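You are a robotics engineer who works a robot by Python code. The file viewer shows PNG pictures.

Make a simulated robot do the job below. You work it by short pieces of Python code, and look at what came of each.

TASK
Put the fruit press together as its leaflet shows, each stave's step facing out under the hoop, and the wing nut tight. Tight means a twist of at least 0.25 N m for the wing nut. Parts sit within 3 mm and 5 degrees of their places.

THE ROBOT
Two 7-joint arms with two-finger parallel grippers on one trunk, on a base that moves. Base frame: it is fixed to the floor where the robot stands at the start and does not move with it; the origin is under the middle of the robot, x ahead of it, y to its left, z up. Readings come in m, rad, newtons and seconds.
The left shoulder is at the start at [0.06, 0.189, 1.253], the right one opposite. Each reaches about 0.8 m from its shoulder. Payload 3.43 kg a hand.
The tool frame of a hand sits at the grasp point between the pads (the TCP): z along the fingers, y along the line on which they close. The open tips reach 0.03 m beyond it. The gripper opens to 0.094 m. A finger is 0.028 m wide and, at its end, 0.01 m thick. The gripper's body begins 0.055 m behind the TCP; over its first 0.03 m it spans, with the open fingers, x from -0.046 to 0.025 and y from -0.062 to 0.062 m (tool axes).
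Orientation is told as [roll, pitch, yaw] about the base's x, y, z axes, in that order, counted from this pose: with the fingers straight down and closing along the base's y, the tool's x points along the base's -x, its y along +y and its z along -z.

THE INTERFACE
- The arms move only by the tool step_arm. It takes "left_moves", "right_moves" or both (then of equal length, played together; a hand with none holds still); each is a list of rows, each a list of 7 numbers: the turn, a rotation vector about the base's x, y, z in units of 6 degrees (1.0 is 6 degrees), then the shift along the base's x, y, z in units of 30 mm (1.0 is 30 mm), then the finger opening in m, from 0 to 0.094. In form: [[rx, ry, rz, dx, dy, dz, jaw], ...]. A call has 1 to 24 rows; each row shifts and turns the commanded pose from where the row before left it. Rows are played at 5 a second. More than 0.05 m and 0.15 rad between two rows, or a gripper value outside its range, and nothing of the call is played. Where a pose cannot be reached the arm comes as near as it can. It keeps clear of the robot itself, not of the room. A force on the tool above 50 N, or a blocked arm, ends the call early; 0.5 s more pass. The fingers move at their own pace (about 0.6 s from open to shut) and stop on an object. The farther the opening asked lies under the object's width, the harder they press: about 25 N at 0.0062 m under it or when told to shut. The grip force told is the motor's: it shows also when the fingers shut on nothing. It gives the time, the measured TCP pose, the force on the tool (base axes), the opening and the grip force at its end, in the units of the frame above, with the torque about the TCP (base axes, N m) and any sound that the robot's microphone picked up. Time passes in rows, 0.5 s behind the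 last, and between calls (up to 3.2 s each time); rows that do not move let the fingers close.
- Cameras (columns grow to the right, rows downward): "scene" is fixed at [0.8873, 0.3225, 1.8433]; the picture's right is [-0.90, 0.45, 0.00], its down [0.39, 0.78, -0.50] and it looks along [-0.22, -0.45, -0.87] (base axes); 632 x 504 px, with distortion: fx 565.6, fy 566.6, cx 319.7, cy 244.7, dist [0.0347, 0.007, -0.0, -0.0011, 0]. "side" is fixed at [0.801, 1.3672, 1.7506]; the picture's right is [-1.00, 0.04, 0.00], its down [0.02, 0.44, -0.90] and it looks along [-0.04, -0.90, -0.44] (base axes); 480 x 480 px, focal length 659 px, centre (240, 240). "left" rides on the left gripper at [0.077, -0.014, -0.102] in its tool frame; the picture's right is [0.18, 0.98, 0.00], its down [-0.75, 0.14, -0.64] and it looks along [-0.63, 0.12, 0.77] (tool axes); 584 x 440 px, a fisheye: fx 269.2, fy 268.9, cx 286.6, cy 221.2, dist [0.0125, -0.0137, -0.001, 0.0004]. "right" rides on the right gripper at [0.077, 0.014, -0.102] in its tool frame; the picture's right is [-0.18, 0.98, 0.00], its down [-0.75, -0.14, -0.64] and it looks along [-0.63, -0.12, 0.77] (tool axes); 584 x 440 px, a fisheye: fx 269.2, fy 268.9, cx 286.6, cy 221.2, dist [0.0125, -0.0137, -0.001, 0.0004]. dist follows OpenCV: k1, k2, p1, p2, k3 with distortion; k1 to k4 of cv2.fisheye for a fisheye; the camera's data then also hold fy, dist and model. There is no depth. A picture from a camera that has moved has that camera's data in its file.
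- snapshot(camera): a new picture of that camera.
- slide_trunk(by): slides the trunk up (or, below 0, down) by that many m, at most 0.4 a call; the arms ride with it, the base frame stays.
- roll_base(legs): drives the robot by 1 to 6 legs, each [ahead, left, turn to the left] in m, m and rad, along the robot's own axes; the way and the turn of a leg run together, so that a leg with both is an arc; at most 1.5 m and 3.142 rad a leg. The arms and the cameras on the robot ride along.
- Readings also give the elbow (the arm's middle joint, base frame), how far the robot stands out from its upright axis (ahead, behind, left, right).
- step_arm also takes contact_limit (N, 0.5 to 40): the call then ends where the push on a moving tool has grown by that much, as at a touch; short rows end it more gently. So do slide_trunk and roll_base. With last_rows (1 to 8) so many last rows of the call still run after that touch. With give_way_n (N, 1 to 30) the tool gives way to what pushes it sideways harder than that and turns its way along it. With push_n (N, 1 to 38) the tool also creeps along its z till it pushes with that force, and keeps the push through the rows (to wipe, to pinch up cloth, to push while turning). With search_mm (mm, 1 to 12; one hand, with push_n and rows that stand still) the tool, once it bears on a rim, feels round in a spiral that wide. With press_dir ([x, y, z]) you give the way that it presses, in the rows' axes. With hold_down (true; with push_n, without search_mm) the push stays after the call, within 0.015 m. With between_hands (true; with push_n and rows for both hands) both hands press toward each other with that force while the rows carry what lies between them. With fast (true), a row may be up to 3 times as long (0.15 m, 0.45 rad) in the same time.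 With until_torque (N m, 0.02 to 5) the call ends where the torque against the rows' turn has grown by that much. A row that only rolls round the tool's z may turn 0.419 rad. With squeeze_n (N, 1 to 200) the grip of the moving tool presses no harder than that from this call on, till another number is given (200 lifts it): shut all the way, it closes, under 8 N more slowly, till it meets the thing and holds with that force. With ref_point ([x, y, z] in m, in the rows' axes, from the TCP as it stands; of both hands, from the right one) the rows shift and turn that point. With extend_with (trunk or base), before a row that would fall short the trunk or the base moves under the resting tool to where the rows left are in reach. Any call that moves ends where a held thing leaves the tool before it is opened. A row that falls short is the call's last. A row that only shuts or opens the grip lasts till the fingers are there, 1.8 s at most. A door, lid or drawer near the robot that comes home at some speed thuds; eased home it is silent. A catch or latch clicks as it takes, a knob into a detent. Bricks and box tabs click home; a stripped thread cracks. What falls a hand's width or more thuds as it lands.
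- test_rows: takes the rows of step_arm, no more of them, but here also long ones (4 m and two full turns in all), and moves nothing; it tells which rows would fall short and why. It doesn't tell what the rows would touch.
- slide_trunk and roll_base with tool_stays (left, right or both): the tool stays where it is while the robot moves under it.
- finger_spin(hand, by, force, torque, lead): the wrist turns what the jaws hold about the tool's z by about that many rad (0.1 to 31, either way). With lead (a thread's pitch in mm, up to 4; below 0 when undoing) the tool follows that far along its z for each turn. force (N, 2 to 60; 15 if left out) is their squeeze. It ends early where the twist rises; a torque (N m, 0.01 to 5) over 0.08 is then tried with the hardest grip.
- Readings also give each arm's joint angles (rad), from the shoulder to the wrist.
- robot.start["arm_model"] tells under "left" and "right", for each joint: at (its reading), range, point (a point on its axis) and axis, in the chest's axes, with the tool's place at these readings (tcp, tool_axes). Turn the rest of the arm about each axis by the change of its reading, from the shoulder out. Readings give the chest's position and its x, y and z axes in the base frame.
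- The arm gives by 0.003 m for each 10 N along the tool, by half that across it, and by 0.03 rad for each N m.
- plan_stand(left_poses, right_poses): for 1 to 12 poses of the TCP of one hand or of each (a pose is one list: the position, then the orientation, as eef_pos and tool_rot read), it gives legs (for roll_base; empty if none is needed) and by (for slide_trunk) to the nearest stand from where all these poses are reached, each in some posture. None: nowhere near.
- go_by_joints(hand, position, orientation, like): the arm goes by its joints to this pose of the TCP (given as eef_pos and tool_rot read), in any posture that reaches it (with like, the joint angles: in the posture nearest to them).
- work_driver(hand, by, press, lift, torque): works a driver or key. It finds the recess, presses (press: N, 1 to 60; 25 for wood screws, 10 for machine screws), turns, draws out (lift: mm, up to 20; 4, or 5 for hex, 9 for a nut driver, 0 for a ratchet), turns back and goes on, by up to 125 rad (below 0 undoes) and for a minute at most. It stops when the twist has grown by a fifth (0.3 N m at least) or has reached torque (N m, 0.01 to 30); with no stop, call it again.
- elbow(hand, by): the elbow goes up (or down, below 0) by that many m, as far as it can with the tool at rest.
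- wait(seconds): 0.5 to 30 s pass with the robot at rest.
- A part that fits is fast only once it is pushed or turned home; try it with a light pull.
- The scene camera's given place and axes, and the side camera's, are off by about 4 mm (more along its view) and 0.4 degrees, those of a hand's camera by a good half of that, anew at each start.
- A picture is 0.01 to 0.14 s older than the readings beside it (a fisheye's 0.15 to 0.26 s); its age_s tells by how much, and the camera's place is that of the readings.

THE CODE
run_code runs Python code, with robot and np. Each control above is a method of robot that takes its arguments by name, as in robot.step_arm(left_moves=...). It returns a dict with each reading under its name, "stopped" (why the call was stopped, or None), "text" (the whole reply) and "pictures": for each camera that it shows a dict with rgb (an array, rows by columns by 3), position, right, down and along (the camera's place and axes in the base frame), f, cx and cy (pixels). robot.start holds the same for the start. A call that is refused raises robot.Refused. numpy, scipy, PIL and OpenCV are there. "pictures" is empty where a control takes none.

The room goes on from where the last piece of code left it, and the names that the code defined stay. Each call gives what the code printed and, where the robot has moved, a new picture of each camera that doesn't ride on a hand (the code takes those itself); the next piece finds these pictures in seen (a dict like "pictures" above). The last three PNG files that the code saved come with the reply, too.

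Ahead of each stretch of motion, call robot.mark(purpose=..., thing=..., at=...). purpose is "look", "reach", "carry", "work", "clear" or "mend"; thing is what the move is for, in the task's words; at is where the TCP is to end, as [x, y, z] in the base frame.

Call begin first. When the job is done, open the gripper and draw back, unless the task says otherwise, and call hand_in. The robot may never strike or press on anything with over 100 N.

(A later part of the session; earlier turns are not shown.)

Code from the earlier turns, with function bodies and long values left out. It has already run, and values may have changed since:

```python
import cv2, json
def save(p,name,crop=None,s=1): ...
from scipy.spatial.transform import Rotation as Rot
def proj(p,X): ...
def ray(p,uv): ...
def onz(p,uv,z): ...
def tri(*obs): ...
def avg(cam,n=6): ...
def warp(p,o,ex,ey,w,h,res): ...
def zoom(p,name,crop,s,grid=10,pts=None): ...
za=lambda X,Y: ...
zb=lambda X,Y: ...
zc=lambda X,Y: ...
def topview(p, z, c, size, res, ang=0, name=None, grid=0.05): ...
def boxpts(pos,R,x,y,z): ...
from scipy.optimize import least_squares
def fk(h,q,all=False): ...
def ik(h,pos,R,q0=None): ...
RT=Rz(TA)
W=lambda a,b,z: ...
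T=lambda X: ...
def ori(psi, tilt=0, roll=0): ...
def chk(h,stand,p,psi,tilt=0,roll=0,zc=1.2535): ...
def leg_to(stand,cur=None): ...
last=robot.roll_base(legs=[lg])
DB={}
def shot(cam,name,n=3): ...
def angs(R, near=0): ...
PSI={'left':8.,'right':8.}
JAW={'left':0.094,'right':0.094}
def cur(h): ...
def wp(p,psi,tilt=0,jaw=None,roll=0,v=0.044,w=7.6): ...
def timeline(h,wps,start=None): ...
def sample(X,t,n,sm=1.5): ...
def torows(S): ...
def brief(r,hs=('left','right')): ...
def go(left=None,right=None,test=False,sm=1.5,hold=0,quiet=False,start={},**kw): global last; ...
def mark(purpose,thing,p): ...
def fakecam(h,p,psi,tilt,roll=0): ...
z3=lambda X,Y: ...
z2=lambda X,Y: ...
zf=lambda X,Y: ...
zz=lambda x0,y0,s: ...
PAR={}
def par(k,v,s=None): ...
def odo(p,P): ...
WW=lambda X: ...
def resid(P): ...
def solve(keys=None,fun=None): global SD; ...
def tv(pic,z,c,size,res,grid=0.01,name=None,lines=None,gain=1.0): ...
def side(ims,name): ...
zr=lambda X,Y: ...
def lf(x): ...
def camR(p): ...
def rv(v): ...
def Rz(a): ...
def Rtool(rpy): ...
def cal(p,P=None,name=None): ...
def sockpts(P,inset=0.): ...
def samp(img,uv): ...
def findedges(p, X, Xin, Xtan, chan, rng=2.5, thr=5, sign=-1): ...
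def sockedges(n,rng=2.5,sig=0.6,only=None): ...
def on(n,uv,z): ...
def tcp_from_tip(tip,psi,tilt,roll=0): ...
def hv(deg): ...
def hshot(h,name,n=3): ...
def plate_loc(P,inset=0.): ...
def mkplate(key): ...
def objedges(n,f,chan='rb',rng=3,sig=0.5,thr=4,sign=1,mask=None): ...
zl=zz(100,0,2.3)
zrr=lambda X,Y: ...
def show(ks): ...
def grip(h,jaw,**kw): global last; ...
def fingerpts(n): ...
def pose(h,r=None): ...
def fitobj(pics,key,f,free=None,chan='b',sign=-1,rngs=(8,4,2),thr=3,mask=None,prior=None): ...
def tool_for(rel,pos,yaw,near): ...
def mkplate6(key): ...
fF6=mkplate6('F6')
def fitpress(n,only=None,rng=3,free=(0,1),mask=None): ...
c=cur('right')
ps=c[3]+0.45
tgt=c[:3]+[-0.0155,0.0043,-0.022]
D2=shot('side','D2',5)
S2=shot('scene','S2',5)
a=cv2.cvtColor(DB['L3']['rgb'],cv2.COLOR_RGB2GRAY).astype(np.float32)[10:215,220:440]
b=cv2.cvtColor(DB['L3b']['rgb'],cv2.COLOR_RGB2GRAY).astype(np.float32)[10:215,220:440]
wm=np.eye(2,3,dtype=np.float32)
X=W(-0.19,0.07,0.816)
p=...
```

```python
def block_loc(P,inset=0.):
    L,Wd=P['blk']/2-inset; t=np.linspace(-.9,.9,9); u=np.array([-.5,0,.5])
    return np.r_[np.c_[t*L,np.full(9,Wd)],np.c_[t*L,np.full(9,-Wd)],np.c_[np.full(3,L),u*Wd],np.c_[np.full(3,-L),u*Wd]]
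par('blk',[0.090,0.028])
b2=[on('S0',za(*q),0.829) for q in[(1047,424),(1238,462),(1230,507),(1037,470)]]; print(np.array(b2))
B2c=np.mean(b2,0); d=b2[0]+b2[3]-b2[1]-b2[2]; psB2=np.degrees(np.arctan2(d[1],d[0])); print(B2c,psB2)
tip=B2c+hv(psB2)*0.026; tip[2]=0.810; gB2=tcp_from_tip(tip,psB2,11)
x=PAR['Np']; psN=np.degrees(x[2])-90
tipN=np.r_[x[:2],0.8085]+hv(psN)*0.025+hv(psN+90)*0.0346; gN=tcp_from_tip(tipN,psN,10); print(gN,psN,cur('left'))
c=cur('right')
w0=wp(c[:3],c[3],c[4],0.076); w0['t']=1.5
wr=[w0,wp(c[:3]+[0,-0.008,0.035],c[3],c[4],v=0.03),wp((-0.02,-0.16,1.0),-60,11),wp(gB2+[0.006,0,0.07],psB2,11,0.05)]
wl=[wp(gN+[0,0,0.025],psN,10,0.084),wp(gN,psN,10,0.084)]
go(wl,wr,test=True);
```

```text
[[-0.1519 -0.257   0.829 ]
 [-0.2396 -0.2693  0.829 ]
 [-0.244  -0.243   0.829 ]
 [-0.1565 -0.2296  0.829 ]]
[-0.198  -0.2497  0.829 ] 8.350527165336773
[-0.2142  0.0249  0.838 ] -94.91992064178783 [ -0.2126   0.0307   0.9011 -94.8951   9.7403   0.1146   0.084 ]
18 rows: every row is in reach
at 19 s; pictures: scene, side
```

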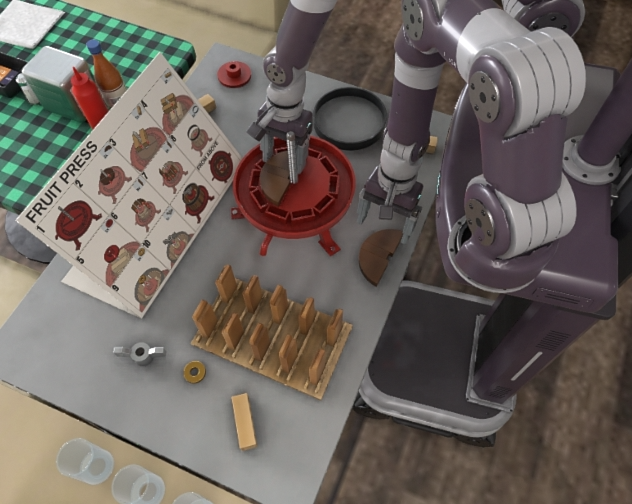

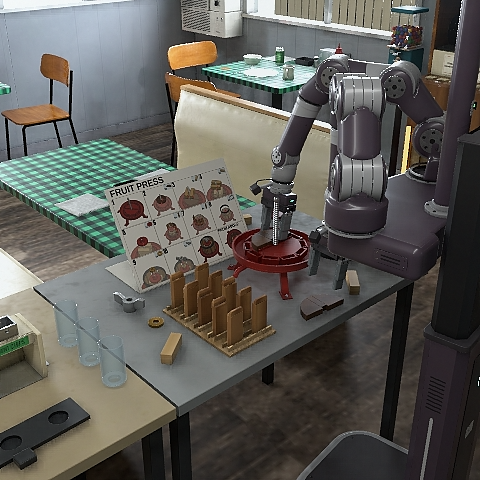

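```python
def go(left=None,right=None,test=False,sm=1.5,hold=0,quiet=False,start={},pre={},post={},**kw):
    global last
    for h,j in pre.items():
        if not test: JAW[h]=j
    tl={h:timeline(h,w,start.get(h)) for h,w in (('left',left),('right',right)) if w}
    n=int(np.ceil(max(t[-1] for X,t in tl.values())+sm))
    SS={h:sample(X,t,n,sm) for h,(X,t) in tl.items()}
    if test:
        k=int(np.ceil(n/24))
        print(n,'rows:',robot.test_rows(**{h+'_moves':torows(np.r_[S[:-1:k],S[-1:]]) for h,S in SS.items()})['text']); return SS
    rows={h:torows(S) for h,S in SS.items()}; psi={h:list(S[1:,3]) for h,S in SS.items()}
    for h in rows:
        if pre: rows[h]=[[0]*6+[JAW[h]]]+rows[h]; psi[h]=[SS[h][0,3]]+psi[h]
        rows[h]+=[[0]*6+[rows[h][-1][6]]]*hold
        if post: rows[h]+=[[0]*6+[post.get(h,rows[h][-1][6])]]
    N=len(rows[h])
    nc=int(np.ceil(N/24)); edges=[int(round(i*N/nc)) for i in range(nc+1)]
    for i0,i1 in zip(edges[:-1],edges[1:]):
        last=robot.step_arm(**{h+'_moves':r[i0:i1] for h,r in rows.items()},**kw)
        for h in rows: JAW[h]=rows[h][i1-1][6]; PSI[h]=psi[h][min(i1,len(psi[h]))-1]
        if last['stopped']: break
    if not quiet:
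        brief(last,list(rows))
        for h in rows: print('  err',h,np.round((cur(h)-SS[h][-1])[:6]*[1e3,1e3,1e3,1,1,1],1),n,'rows')
    return last
def brief(r,hs=('left','right')):
    for h in hs:
        c=cur(h); print(h,'p',np.round(c[:3]*1000,1),'ang',np.round(c[3:6],1),'F',np.round(np.array(r[h+'_contact_force'])@RT,1),'M',np.round(np.array(r[h+'_wrist_torque'])@RT,2),'w',r[h+'_gripper_width'],'g',r[h+'_grasp_force'],'q',np.round(r[h+'_joint angles'],2))
    ex=[l for l in r['text'].split('\n') if not l.startswith(('left_','right_','t:','trunk travel','robot x','stands out','chest ','left joints','right joints','stopped in'))]
    print('t',r['t'],'stopped:',r['stopped'],'|',' / '.join(ex),'| chest z',r['chest position'][2])
wr=wr[1:]
mark('reach','half plate',gN)
go(wl,wr,pre={'right':0.076})
hshot('left','L4'); hshot('right','R7')
par('Nh',PAR['Np']); fNh=mkplate('Nh'); fitobj(['L4'],'Nh',fNh,[0,1,2]); fitobj(['L4'],'Nh',fNh,None)
side([zoom(DB['L4'],None,(100,0,480,290),2.2,20),zoom(DB['R7'],None,(100,0,480,290),2.2,20)],'a.png')
```

```text
left p [-215.    24.   836.3] ang [-94.9   9.7   0.1] F [-0.5  0.6 -0.2] M [-0.02  0.01 -0.02] w 0.0838 g 0.0 q [-0.93  0.6   1.23  1.35 -1.08  0.15  0.22]
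right p [-160.1 -245.8  907.6] ang [ 8.4 10.9  0.2] F [-0.1  0.1  0.4] M [0.01 0.01 0.  ] w 0.0539 g 0.1 q [ 0.3   0.3   1.2   1.7  -0.47  0.14  0.16]
t 23.0 stopped: None |  | chest z 1.2536
  err left [-0.8 -0.9 -1.7  0.  -0.3  0.1] 16 rows
  err right [ 0.5 -0.7 -1.8  0.  -0.1  0.2] 16 rows
Nh [-245.6   58.5  -82.6  815.6] n 37 med 0.33 in 0.76
Nh [-245.9   58.5  -90.5  816.7] n 39 med 0.21 in 0.87
at 23 s; pictures: scene, side, a.png
```

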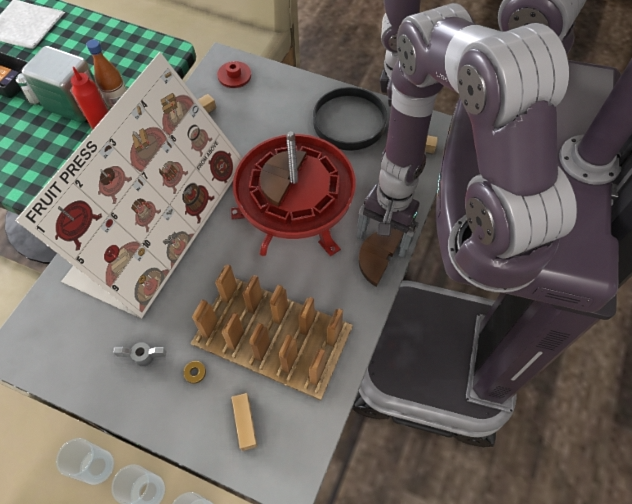

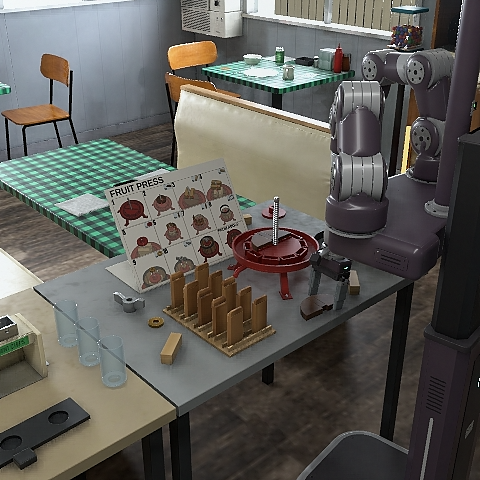

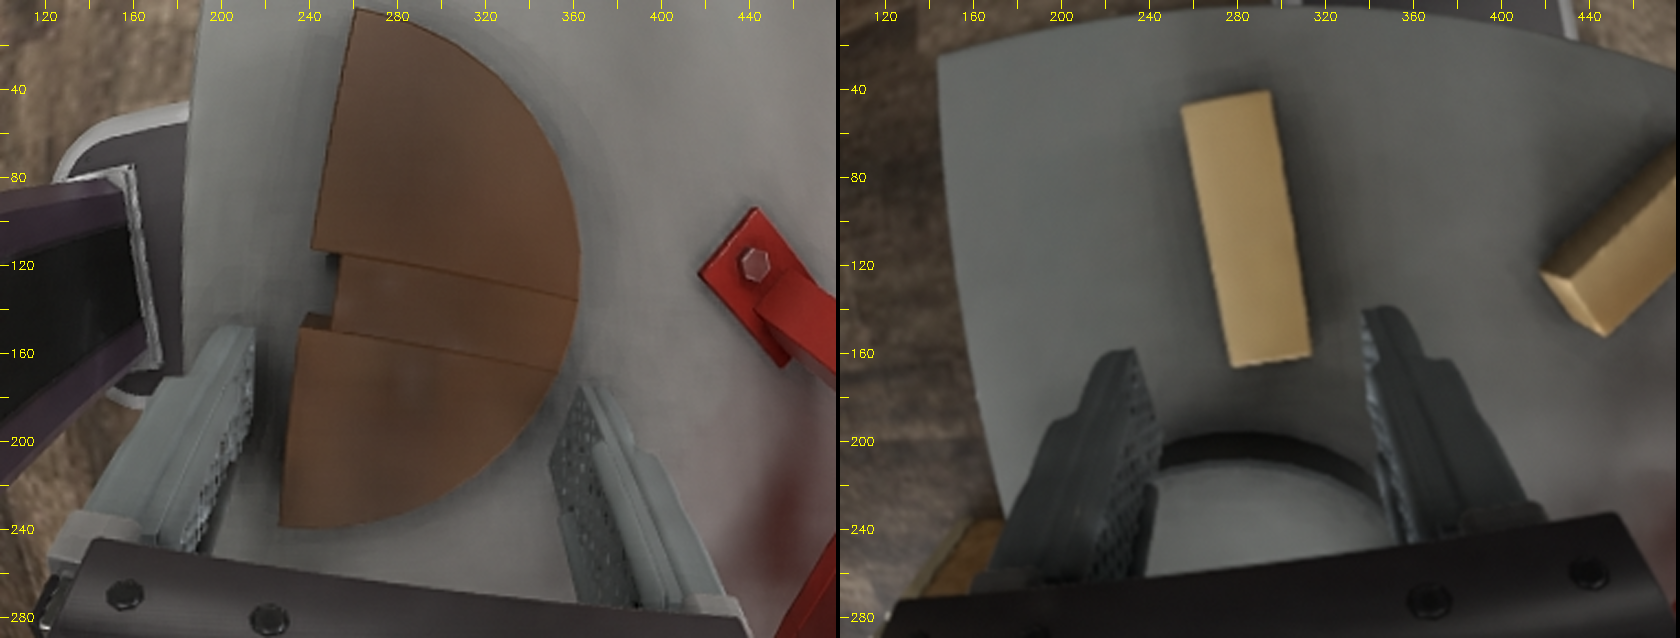

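```python
grip('left',0.055)
hshot('left','L5'); PAR['Nh'][3]=0.8166; x=fitobj(['L5'],'Nh',fNh,[0,1,2])
p,R=pose('left'); c=cur('left'); relN=(R.T@(np.array([x[0],x[1],x[3]])-p),R.T@Rz(x[2])); print(relN[0])
PC=np.array([-0.0113,0.0144,-0.006,0.9005]); TH=0.0148
pN,aN=tool_for(relN,[PC[0]-0.015,PC[1],PC[3]+TH],PC[2]+np.pi,90); print(pN,aN)
pre=pN+[-0.006,0,0.016]
wl=[wp(c[:3]+[0.003,0,0.05],c[3],10),wp((-0.18,0.04,0.955),-55,10),wp((-0.15,0.055,0.965),45,10),wp(pre+[-0.035,0.003,0.008],aN[0],10),wp(pre,aN[0],aN[1],v=0.025)]
go(wl,None,test=True);
```

```text
left p [-214.3   23.8  837.6] ang [-95.    9.8   0.2] F [ 0.1  0.9 -0.1] M [ 0.04  0.02 -0.03] w 0.0632 g 20.0 q [-0.93  0.6   1.23  1.36 -1.08  0.15  0.22]
t 23.6 stopped: None |  | chest z 1.2537
Nh [-246.6   58.9  -75.3  816.6] n 35 med 0.43 in 0.63
[ 0.0281 -0.0352  0.0263]
[-0.061   0.0472  0.9363] (np.float64(88.95895673112918), np.float64(9.797578296737079), np.float64(0.22918311805232314))
29 rows: every row is in reach
at 24 s; pictures: scene, side
```

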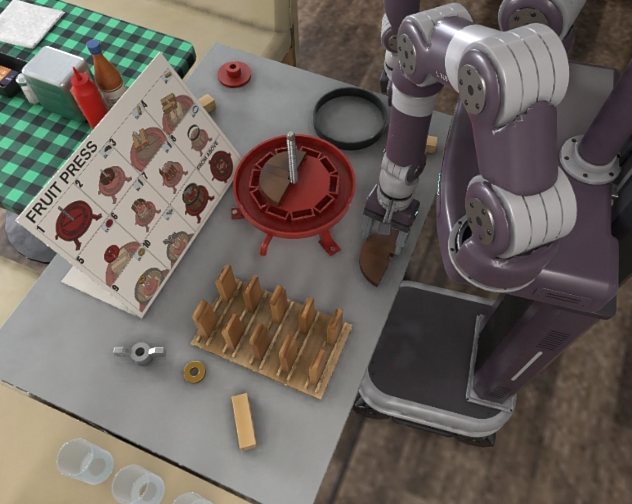

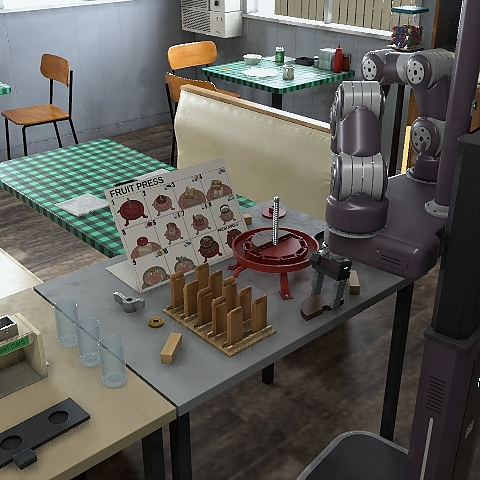

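```python
def go(left=None,right=None,test=False,sm=1.5,hold=0,quiet=False,start={},pre={},post={},check=False,**kw):
    global last
    for h,j in pre.items():
        if not test: JAW[h]=j
    tl={h:timeline(h,w,start.get(h)) for h,w in (('left',left),('right',right)) if w}
    n=int(np.ceil(max(t[-1] for X,t in tl.values())+sm)); room=24-hold-bool(pre)-bool(post)
    if room<n<=room*1.35 and not any(k in kw for k in('give_way_n','push_n','extend_with','contact_limit')): n=room
    SS={h:sample(X,t,n,sm) for h,(X,t) in tl.items()}
    if test or check:
        k=int(np.ceil(n/24))
        tx=robot.test_rows(**{h+'_moves':torows(np.r_[S[:-1:k],S[-1:]]) for h,S in SS.items()})['text']
        if test: print(n,'rows:',tx); return SS
        if 'every row is in reach' not in tx: raise RuntimeError(tx)
    rows={h:torows(S) for h,S in SS.items()}; psi={h:list(S[1:,3]) for h,S in SS.items()}
    if any(np.linalg.norm(r[:3])*np.radians(6)>0.1495 or np.linalg.norm(r[3:6])*0.03>0.0498 for h in rows for r in rows[h]): kw['fast']=True
    for h in rows:
        if pre: rows[h]=[[0]*6+[JAW[h]]]+rows[h]; psi[h]=[SS[h][0,3]]+psi[h]
        rows[h]+=[[0]*6+[rows[h][-1][6]]]*hold
        if post: rows[h]+=[[0]*6+[post.get(h,rows[h][-1][6])]]
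    N=len(rows[h])
    nc=int(np.ceil(N/24)); edges=[int(round(i*N/nc)) for i in range(nc+1)]
    for i0,i1 in zip(edges[:-1],edges[1:]):
        last=robot.step_arm(**{h+'_moves':r[i0:i1] for h,r in rows.items()},**kw)
        for h in rows: JAW[h]=rows[h][i1-1][6]; PSI[h]=psi[h][min(i1,len(psi[h]))-1]
        if last['stopped']: break
    if not quiet:
        brief(last,list(rows))
        for h in rows: print('  err',h,np.round((cur(h)-SS[h][-1])[:6]*[1e3,1e3,1e3,1,1,1],1),n,'rows',kw.get('fast',''))
    return last
mark('carry','half plate',pN)
go(wl,None,check=True)
hshot('left','L6')
p,R=pose('left'); X=p+R@relN[0]; Rr=R@relN[1]
PAR['F6']=np.array([X[0],X[1],np.arctan2(Rr[1,0],Rr[0,0]),X[2],0,0]); print(PAR['F6'])
x=fitobj(['L6'],'F6',fF6,None,'g',0,(4,2,2),2,prior=(PAR['F6'].copy(),np.array([.003,.003,.03,.001,.02,.02])))
fitpress('L6');v=fitpress('L6',free=(0,1,2,3)); c6=cal('L6')
zoom(DB['L6'],'a.png',(100,0,500,290),3.3,20,pts=np.r_[proj(c6,WW(sockpts(PAR))),proj(c6,WW(fF6(PAR)))]);
```

```text
left p [-69.5  46.7 950.2] ang [89.  10.  -0.4] F [ 0.3  0.  -1.1] M [ 0.04 -0.    0.03] w 0.0629 g 24.7 q [-0.4   0.76  0.31  1.91  0.96  0.21  0.88]
t 28.9 stopped: None |  | chest z 1.2534
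  err left [-2.5 -0.5 -2.1  0.1  0.2 -0.4] 24 rows True
[-0.035   0.0138  3.1348  0.9289  0.      0.    ]
F6 [ -36.5   12.1 3131.2  929.2    3.1   -9.1] n 44 med 0.16 in 0.89
L6 press [-11.2  11.6  -7.2 899.7] n 24 med 0.13
L6 press [-12.   11.9 -11.6 900.9] n 26 med 0.1
at 29 s; pictures: scene, side, a.png
```

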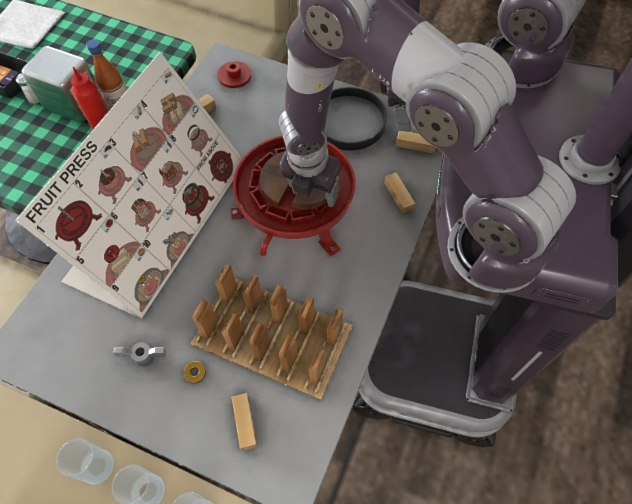

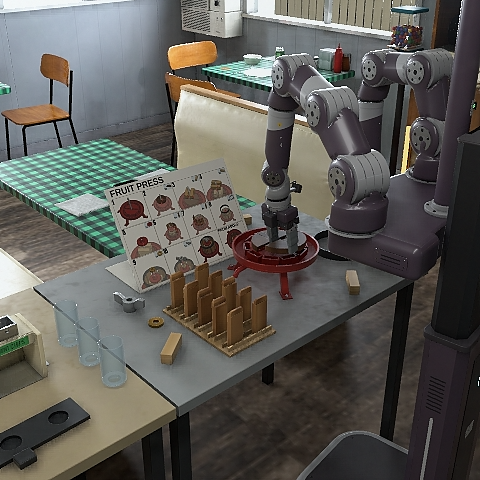

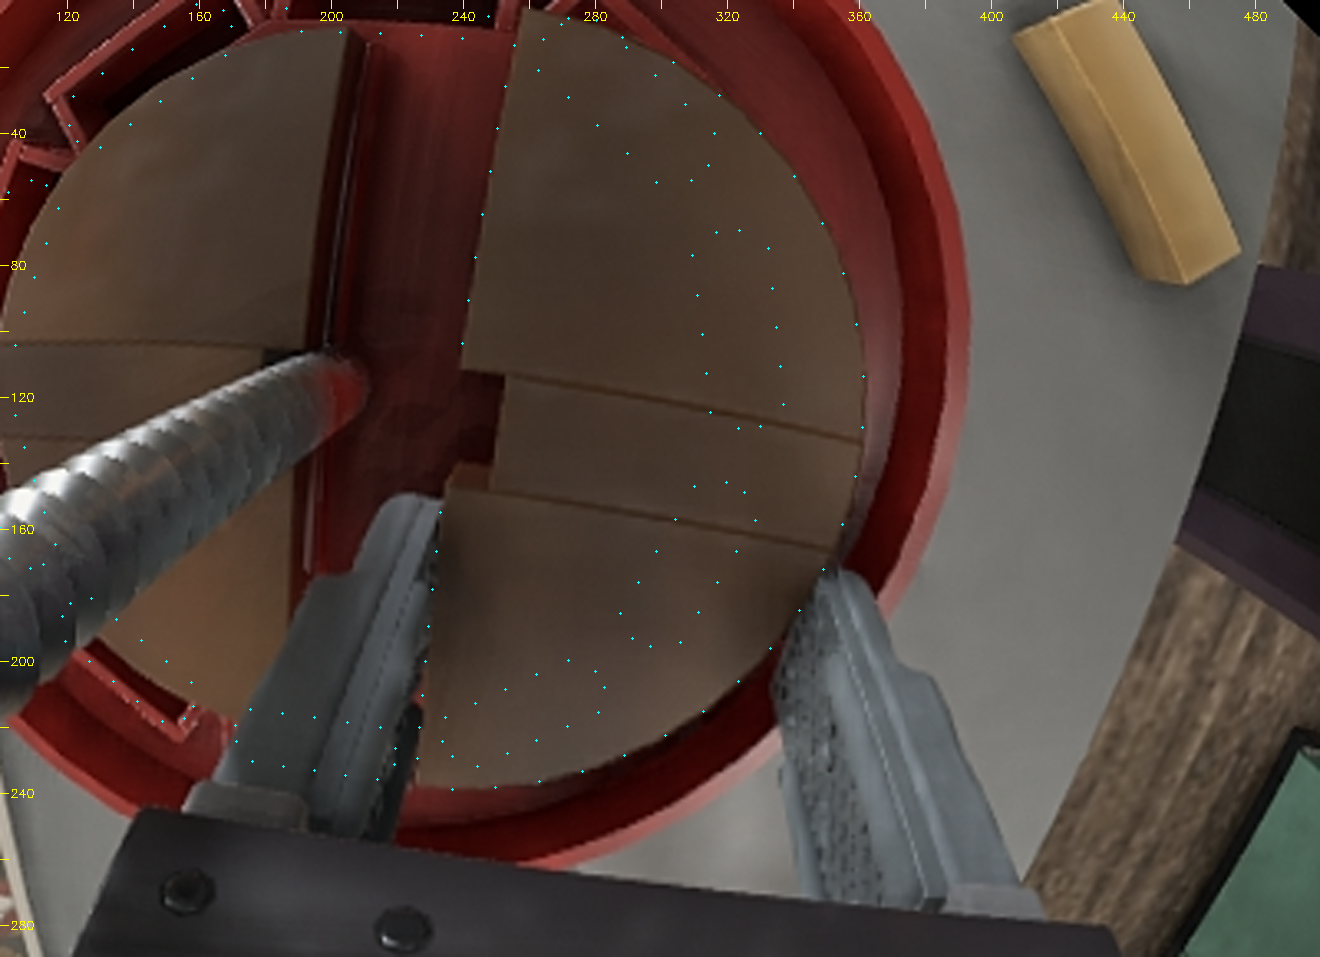

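```python
c=cur('left')
go([wp(c[:3]+[0.0097,-0.0003,-0.008],c[3],c[4],v=0.005),wp(c[:3]+[0.0097,-0.0003,-0.018],c[3],c[4],v=0.003)],None,contact_limit=4,sm=0.7)
hshot('left','L7')
PAR['F6']=PAR['F6']+np.array([0.0097,-0.0003,0,-0.0137,0,0])
x=fitobj(['L7'],'F6',fF6,None,'g',0,(4,2,2),2,prior=(PAR['F6'].copy(),np.array([.003,.003,.03,.002,.02,.02])))
v=fitpress('L7',free=(0,1,2,3))
zoom(DB['L7'],'a.png',(100,0,500,290),2.3,20);
```

```text
left p [-58.7  46.9 935.6] ang [89.  10.3  0.2] F [-0.7 -0.1  1.9] M [-0.02  0.07 -0.01] w 0.0632 g 24.2 q [-0.4   0.82  0.32  1.84  0.97  0.21  0.85]
t 30.7 stopped: None |  | chest z 1.2534
  err left [ 1.1  0.4  3.4 -0.1  0.3  0.2] 7 rows 
F6 [ -23.9   12.  3130.   914.7   14.7  -22.3] n 46 med 0.23 in 0.8
L7 press [-11.   12.6 -13.  900.8] n 36 med 0.09
at 31 s; pictures: scene, side, a.png
```

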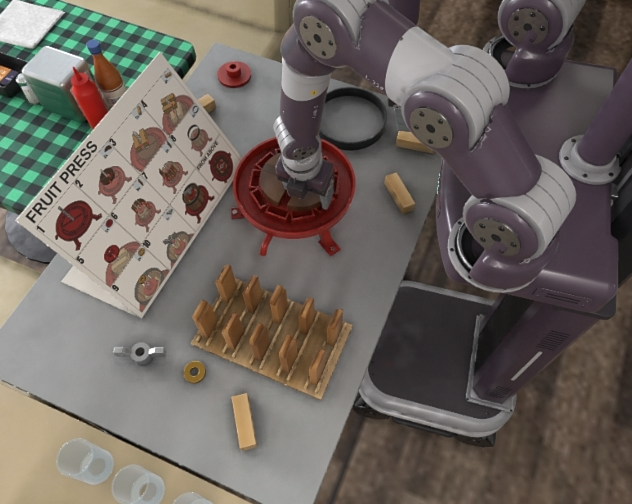

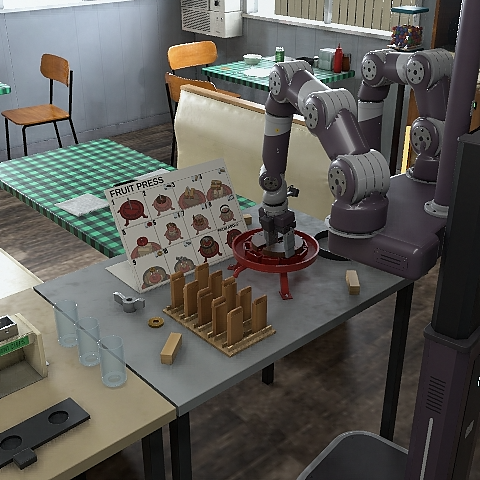

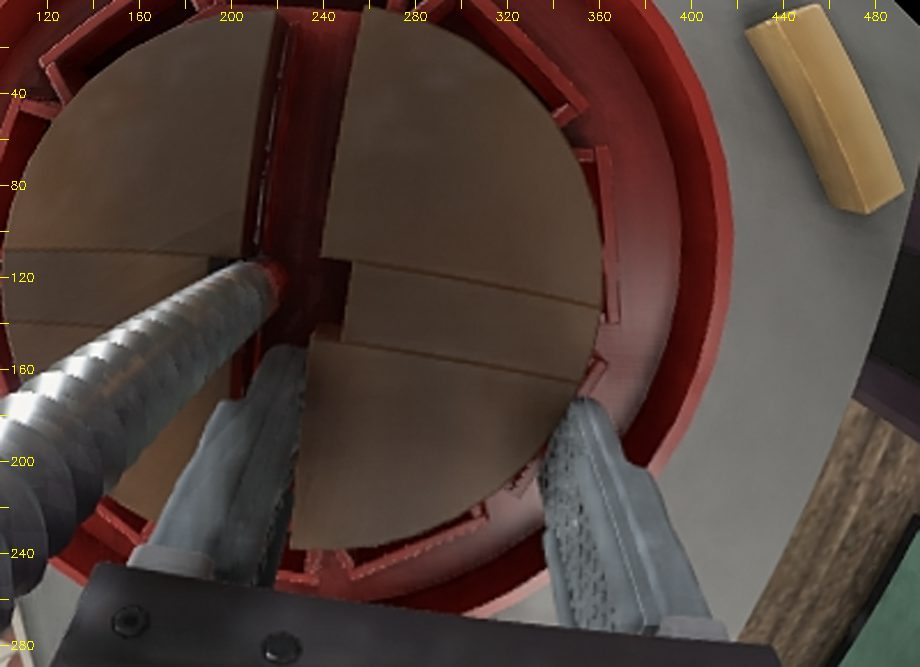

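```python
c=cur('left')
w2=wp((-0.098,0.044,0.956),89.5,8,0.0,v=0.02); w2['t']=2.5
wl=[wp(c[:3]+[0,0.003,0.019],c[3],c[4],v=0.02),w2,wp((-0.109,0.0135,0.950),89.5,0,0.0,v=0.025),wp((-0.109,0.0135,0.9345),89.5,0,0.0,v=0.015)]
mark('reach','half plate',(-0.109,0.0135,0.9345))
go(wl,None,pre={'left':0.069},check=True,sm=1.2)
hshot('left','L8'); 
PAR['F6'][4:]=0
x=fitobj(['L8'],'F6',fF6,[0,1,2],'g',0,(4,2,2),2)
v=fitpress('L8',free=(0,1,2,3))
zoom(DB['L8'],'a.png',(40,0,440,290),2.3,20);
```

```text
left p [-106.4   13.   938.2] ang [89.4  0.3  0.2] F [-0.9  0.5 12.6] M [-0.16 -0.05  0.01] w 0.0623 g 23.5 q [-0.64  0.84  0.2   2.01  0.06  0.09  2.  ]
t 34.1 stopped: None |  | chest z 1.2511
  err left [ 2.6 -0.5  3.7 -0.1  0.3  0.2] 8 rows 
F6 [ -24.5   12.4 3163.6  914.7    0.     0. ] n 16 med 0.86 in 0.44
L8 press [-11.8  11.5 -14.2 900.5] n 47 med 0.27
at 34 s; pictures: scene, side, a.png
```

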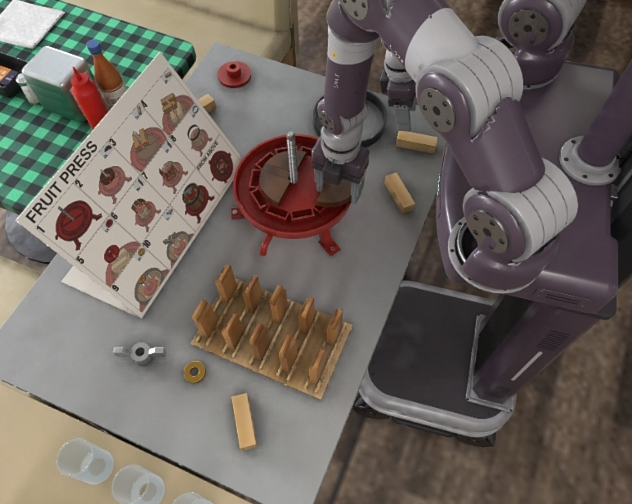

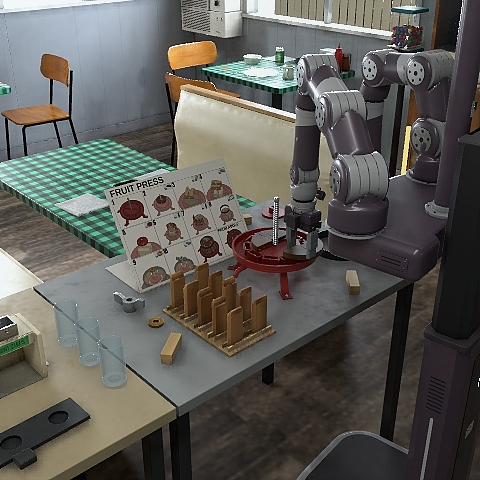

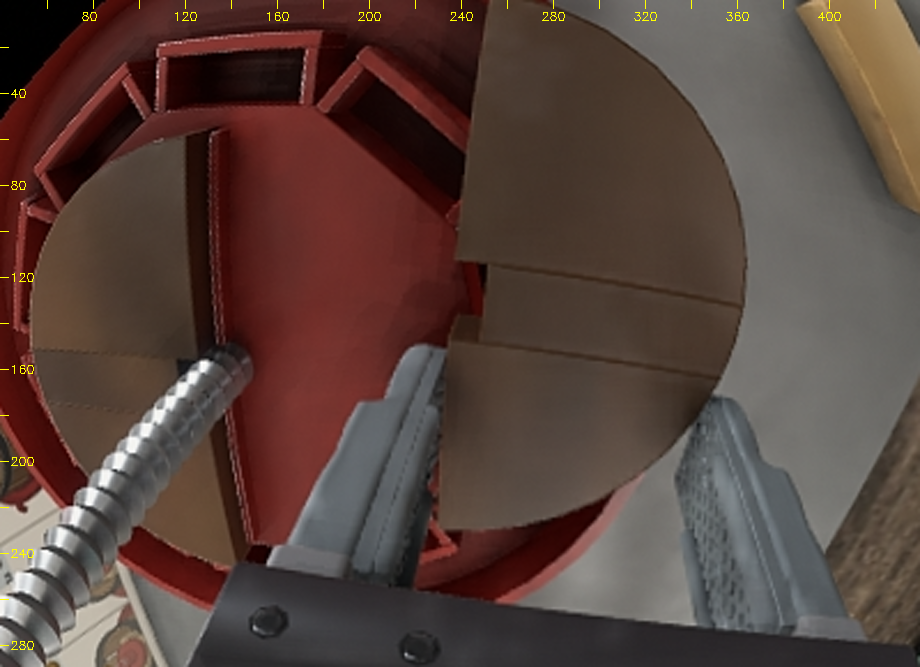

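```python
p,R=pose('left'); X=p+R@relN[0]; Rr=R@relN[1]; print(X,Rot.from_matrix(Rz(np.pi).T@Rr).as_rotvec())
c8=cal('L8'); zk=zz(40,0,2.3)
kp=[((0.0024,0.0095),zk(456,261)),((0.0024,-0.0095),zk(447,341)),((0.0095,0.0095),zk(488,264)),((0.0095,-0.0095),zk(481,344)),((0.0024,-0.0683),zk(439,529)),((0.0676,0.0095),zk(741,307)),((0.0676,-0.0095),zk(718,378))]
def f(x):
    L=np.array([[*k[0],0] for k in kp]); return (proj(c8,WW(L@(Rz(x[2])@rv([x[4],x[5],0])).T+x[[0,1,3]]))-np.array([k[1] for k in kp])).ravel()
r=least_squares(f,[X[0],X[1],np.pi,X[2],0,0]); print(r.x,np.round(r.fun,1)); PAR['F6']=r.x
x=fitobj(['L8'],'F6',fF6,None,'g',0,(3,2,2),2)
Rp=Rz(x[2])@rv([x[4],x[5],0]); rel2=(R.T@(x[[0,1,3]]-p),R.T@Rp); print(rel2[0],relN[0],np.degrees(Rot.from_matrix(rel2[1]@relN[1].T).as_rotvec()))
D3=shot('side','D3',5)
side([zoom(D3,None,(255,195,345,275),9,10),zoom(DB['L8'],None,(180,0,420,260),2.8,20,pts=proj(c8,WW(fF6(PAR))))],'a.png')
```

```text
[-0.0714 -0.0156  0.9122] [-0.165   0.0018  0.0021]
[-0.0739 -0.0189  3.158   0.9154 -0.0039  0.036 ] [-0.1  0.4  0.9 -0.6 -0.   0.6 -0.7 -0.4 -0.4  0.1  0.  -0.   0.3 -0.2]
F6 [ -73.7  -19.3 3155.3  916.2    5.1   18. ] n 38 med 0.17 in 0.92
[ 0.0318 -0.0329  0.0224] [ 0.0281 -0.0352  0.0263] [ 1.0949  9.7272 -0.6098]
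at 34 s; pictures: a.png
```

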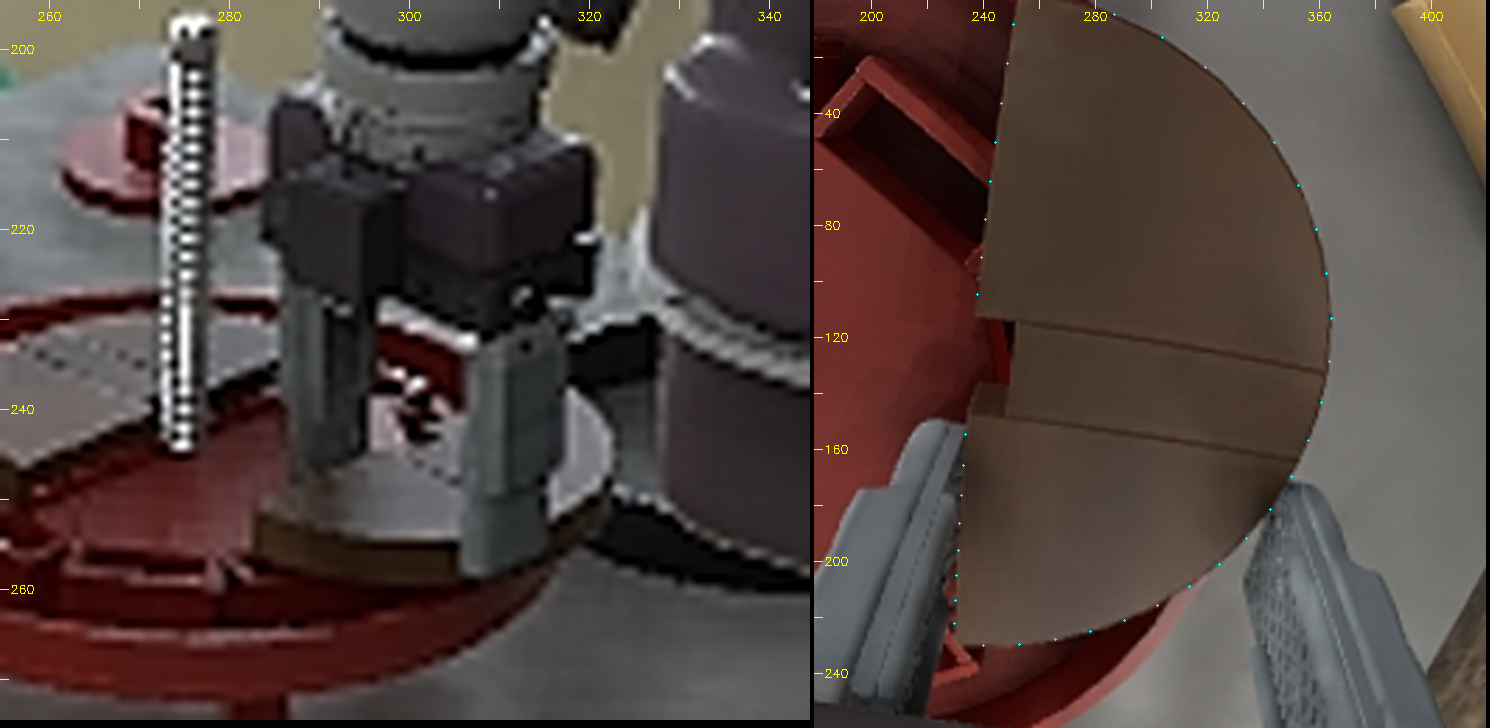

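```python
c=cur('left'); ps=c[3]-1.45; R6=ori(ps,6); 
tgt=np.array([-0.0118-0.014,0.0120,0.9005+0.0145+0.013])-R6@rel2[0]; print(tgt)
s0=c.copy(); s0[2]-=0.0037
wl=[wp(c[:3]+[0,0,0.014],c[3],1,v=0.02),wp((-0.098,tgt[1]+0.002,tgt[2]+0.003),ps,6,v=0.025),wp(tgt,ps,6,v=0.02)]
mark('mend','half plate',tgt-[0,0,0.013])
go(wl,None,check=True,start={'left':s0},sm=1.2)
hshot('left','L9')
p,R=pose('left'); X=p+R@rel2[0]; Rr=R@rel2[1]; e=Rot.from_matrix(Rz(np.pi).T@Rr).as_rotvec()
PAR['F6']=np.array([X[0],X[1],np.pi+e[2],X[2],e[0],e[1]]); print(PAR['F6'])
x=fitobj(['L9'],'F6',fF6,None,'g',0,(4,2,2),2,prior=(PAR['F6'].copy(),np.array([.003,.003,.03,.001,.02,.02])))
v=fitpress('L9',free=(0,1,2,3)); c6=cal('L9')
zoom(DB['L9'],'a.png',(100,0,500,290),2.3,20,pts=np.r_[proj(c6,WW(fF6(PAR)))]);
```

```text
[-0.0575  0.0471  0.9469]
left p [-57.7  48.  944.4] ang [88.2  5.4 -0.3] F [-0.1 -0.7 -1. ] M [0.05 0.03 0.02] w 0.0623 g 24.1 q [-0.44  0.74  0.38  1.8   0.45  0.21  1.4 ]
t 35.6 stopped: None |  | chest z 1.2514
  err left [-0.2  0.9 -2.5  0.2 -0.6 -0.3] 6 rows 
[-0.026   0.0132  3.1347  0.925   0.0939  0.0056]
F6 [ -25.2   14.4 3135.4  925.7   96.1    6.5] n 44 med 0.18 in 0.93
L9 press [ -8.4  13.8 -23.9 899.1] n 11 med 0.25
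at 36 s; pictures: scene, side, a.png
```

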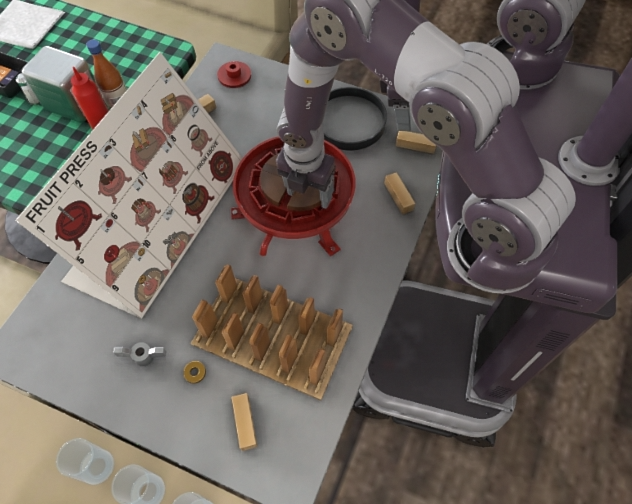

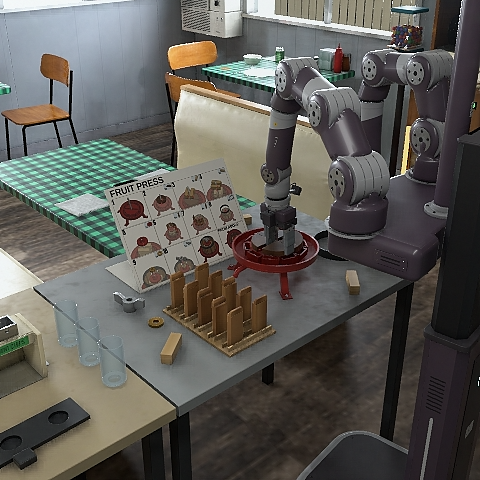

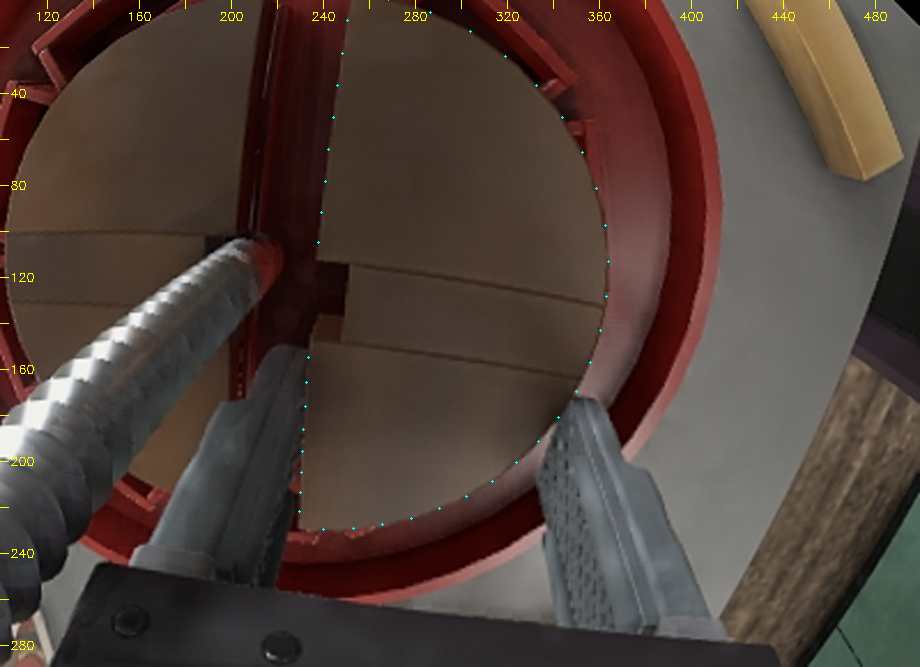

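```python
def objedges(n,f,chan='rb',rng=3,sig=0.5,thr=4,sign=1,mask=None,allv=False):
    p=cal(n); X=f(PAR); Xin=f(PAR,0.001); d=Xin-X; Xt=X+np.cross(d,[0,0,1.]); rgb=p['rgb'].astype(float)
    ch={'rb':rgb[...,0]-rgb[...,2],'r':rgb[...,0],'b':rgb[...,2],'g':rgb[...,1],'l':rgb.mean(2),'rg':rgb[...,0]-rgb[...,1]}[chan]
    ok,uv,nr=findedges(p,X,Xin,Xt,ch,rng,thr,sign)
    if not (allv or ALLV): ok&=(((T(p['position'])-X)*d).sum(1)>-0.000004)
    if mask is not None: ok&=mask
    idx=np.where(ok)[0]; return (n,f,idx,uv[idx],nr[idx],sig)
ALLV=True
par('Fs',[-0.0115,0.013,-0.008,0.9148]); fFs=mkplate('Fs')
for n in('L6','L7','L8','L9'):
    PAR['Fs']=np.array([-0.0115,0.013,-0.008,0.9148]); fitobj([n],'Fs',fFs,[0,1,2],'g',1,(4,2,1.5),2)
```

```text
Fs [-11.7  13.5 -10.1 914.8] n 34 med 0.18 in 0.94
Fs [-10.5  14.4  -4.7 914.8] n 32 med 0.12 in 1.0
Fs [-11.2  13.8  -6.  914.8] n 36 med 0.19 in 0.86
Fs [-12.1  10.7 -12.6 914.8] n 17 med 0.32 in 0.76
at 36 s; pictures: none, as the robot has not moved
```

```python
for n in('L7','L9'): print(n,[np.round(on(n,zl(*q),0.9148)*1000,1) for q in ({'L7':[(208,258),(8,249)],'L9':[(205,236),(8,233)]}[n])])
side([tv(n,0.9148,(-0.0115,0.013),(0.16,0.12),0.00022,gain=1.5) for n in('L7','L9')],'a.png')
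```

```text
L7 [array([ -0.5,   4.8, 914.8]), array([ 55.3,   4.1, 914.8])]
L9 [array([  1.6,   3.3, 914.8]), array([ 59. ,   2.8, 914.8])]
at 36 s; pictures: a.png
```

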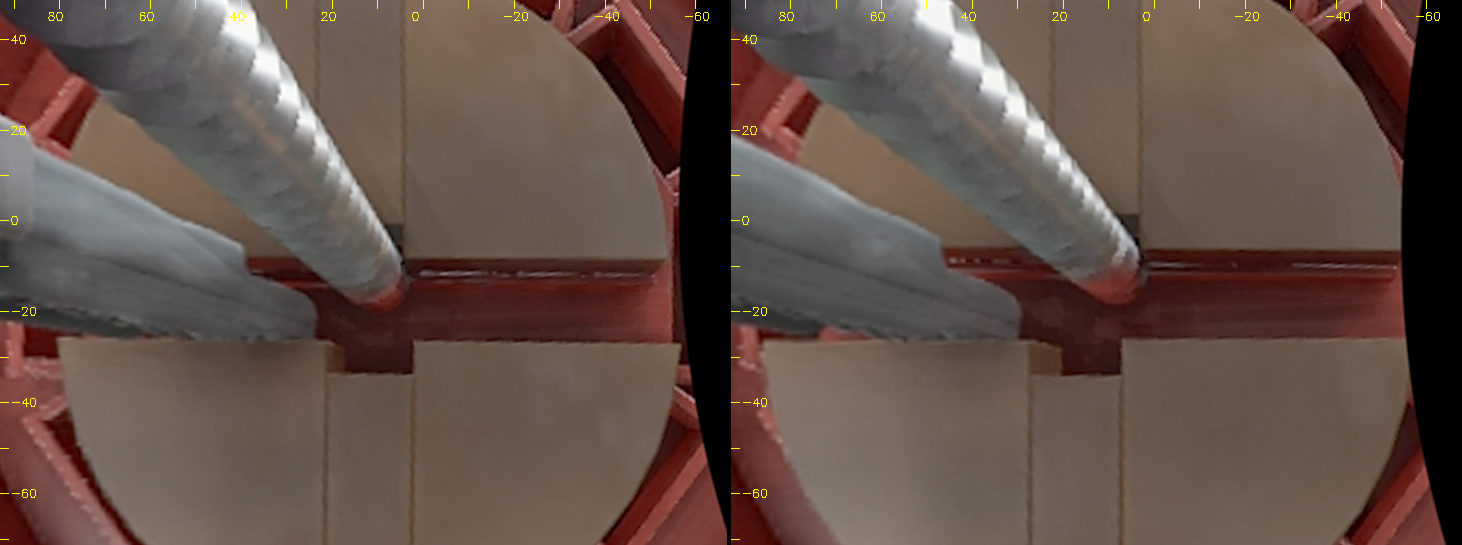

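```python
c=cur('left')
go([wp(c[:3]+[0.0025,-0.002,-0.002],c[3],c[4],v=0.004),wp(c[:3]+[0.0025,-0.002,-0.011],c[3],c[4],v=0.003)],None,contact_limit=6,sm=0.5)
grip('left',0.069)
hshot('left','L10')
tv('L10',0.9148,(-0.0115,0.013),(0.16,0.12),0.00022,gain=1.5,name='a.png');
```

```text
left p [-57.9  46.4 938.1] ang [88.2  5.4 -0.3] F [-0.4  0.3  0.2] M [0.01 0.03 0.03] w 0.0623 g 24.2 q [-0.44  0.77  0.38  1.78  0.46  0.21  1.39]
t 37.3 stopped: stopped in row 5 (left hand): the force on the tool changed by as much as was asked; the commanded pose now lies on the row's line, as far along as the tool got |  | chest z 1.2513
  err left [-2.7  0.4  4.7  0.  -0.  -0.3] 5 rows 
left p [-55.   44.9 937.1] ang [88.2  5.2  0.1] F [-0.4  0.1 -1.1] M [ 0.01 -0.01  0.02] w 0.0697 g 0.0 q [-0.45  0.77  0.38  1.79  0.45  0.2   1.41]
t 37.9 stopped: None |  | chest z 1.2514
at 38 s; pictures: scene, side, a.png
```

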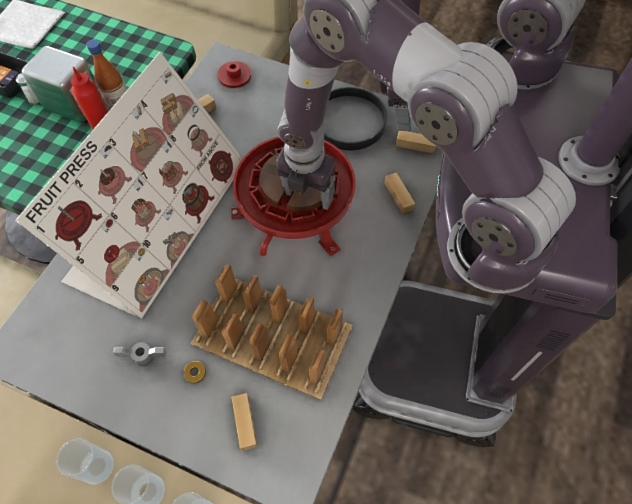

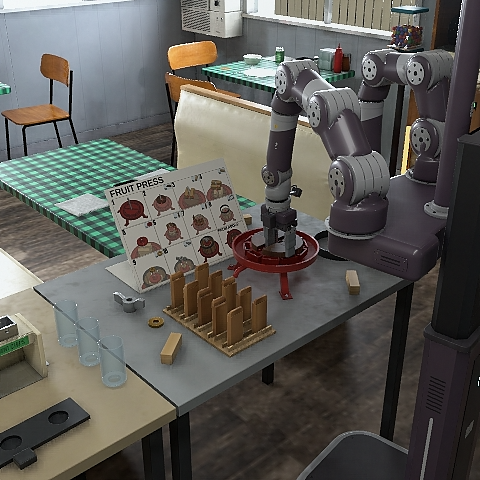

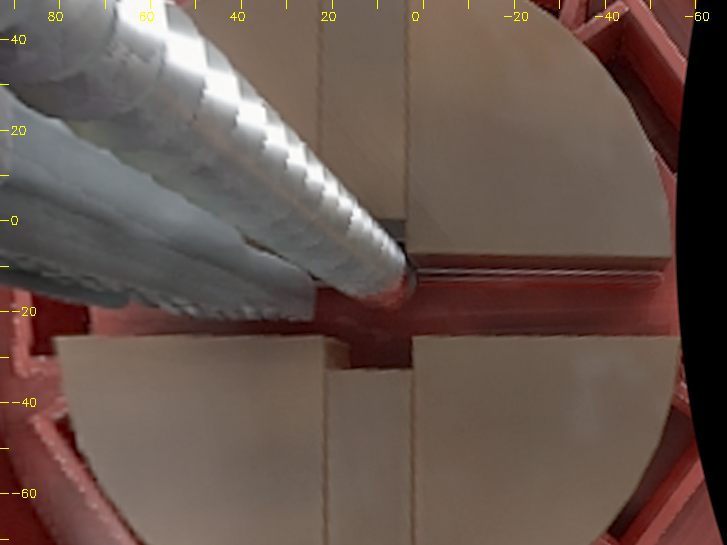

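```python
def wp(p,psi,tilt=0,jaw=None,roll=0,v=0.044,w=7.6,t=0.01): return dict(x=np.r_[np.array(p,float),psi,tilt,roll,np.nan if jaw is None else jaw],v=v,w=w,t=t)
c=cur('left')
wl=[wp(c[:3]+[0,0.002,0.021],c[3],c[4],t=1.2),wp((-0.092,0.046,0.960),89,5,t=2),wp((-0.108,0.0125,0.954),89.5,0,0.0,t=3),wp((-0.108,0.0125,0.9355),89.5,0,0.0,t=1.5)]
mark('reach','half plate',(-0.108,0.0125,0.9355))
go(wl,None,check=True,sm=1.2)
hshot('left','L11'); v=fitpress('L11',free=(0,1,2,3))
side([zoom(DB['L11'],None,(40,0,440,290),2,20),tv('L11',0.9148,(-0.04,0.013),(0.16,0.17),0.00029,gain=1.5)],'a.png')
```

```text
left p [-109.4   12.8  934.4] ang [89.4  0.3  0. ] F [0.2 0.5 0.1] M [ 0.01 -0.01 -0.02] w 0.0001 g 19.6 q [-0.64  0.85  0.18  2.03  0.05  0.07  2.02]
t 40.2 stopped: None |  | chest z 1.2514
  err left [-1.4  0.3 -1.1 -0.1  0.3  0. ] 9 rows 
L11 press [-12.4  10.8  -6.2 900.8] n 50 med 0.2
at 40 s; pictures: scene, side, a.png
```

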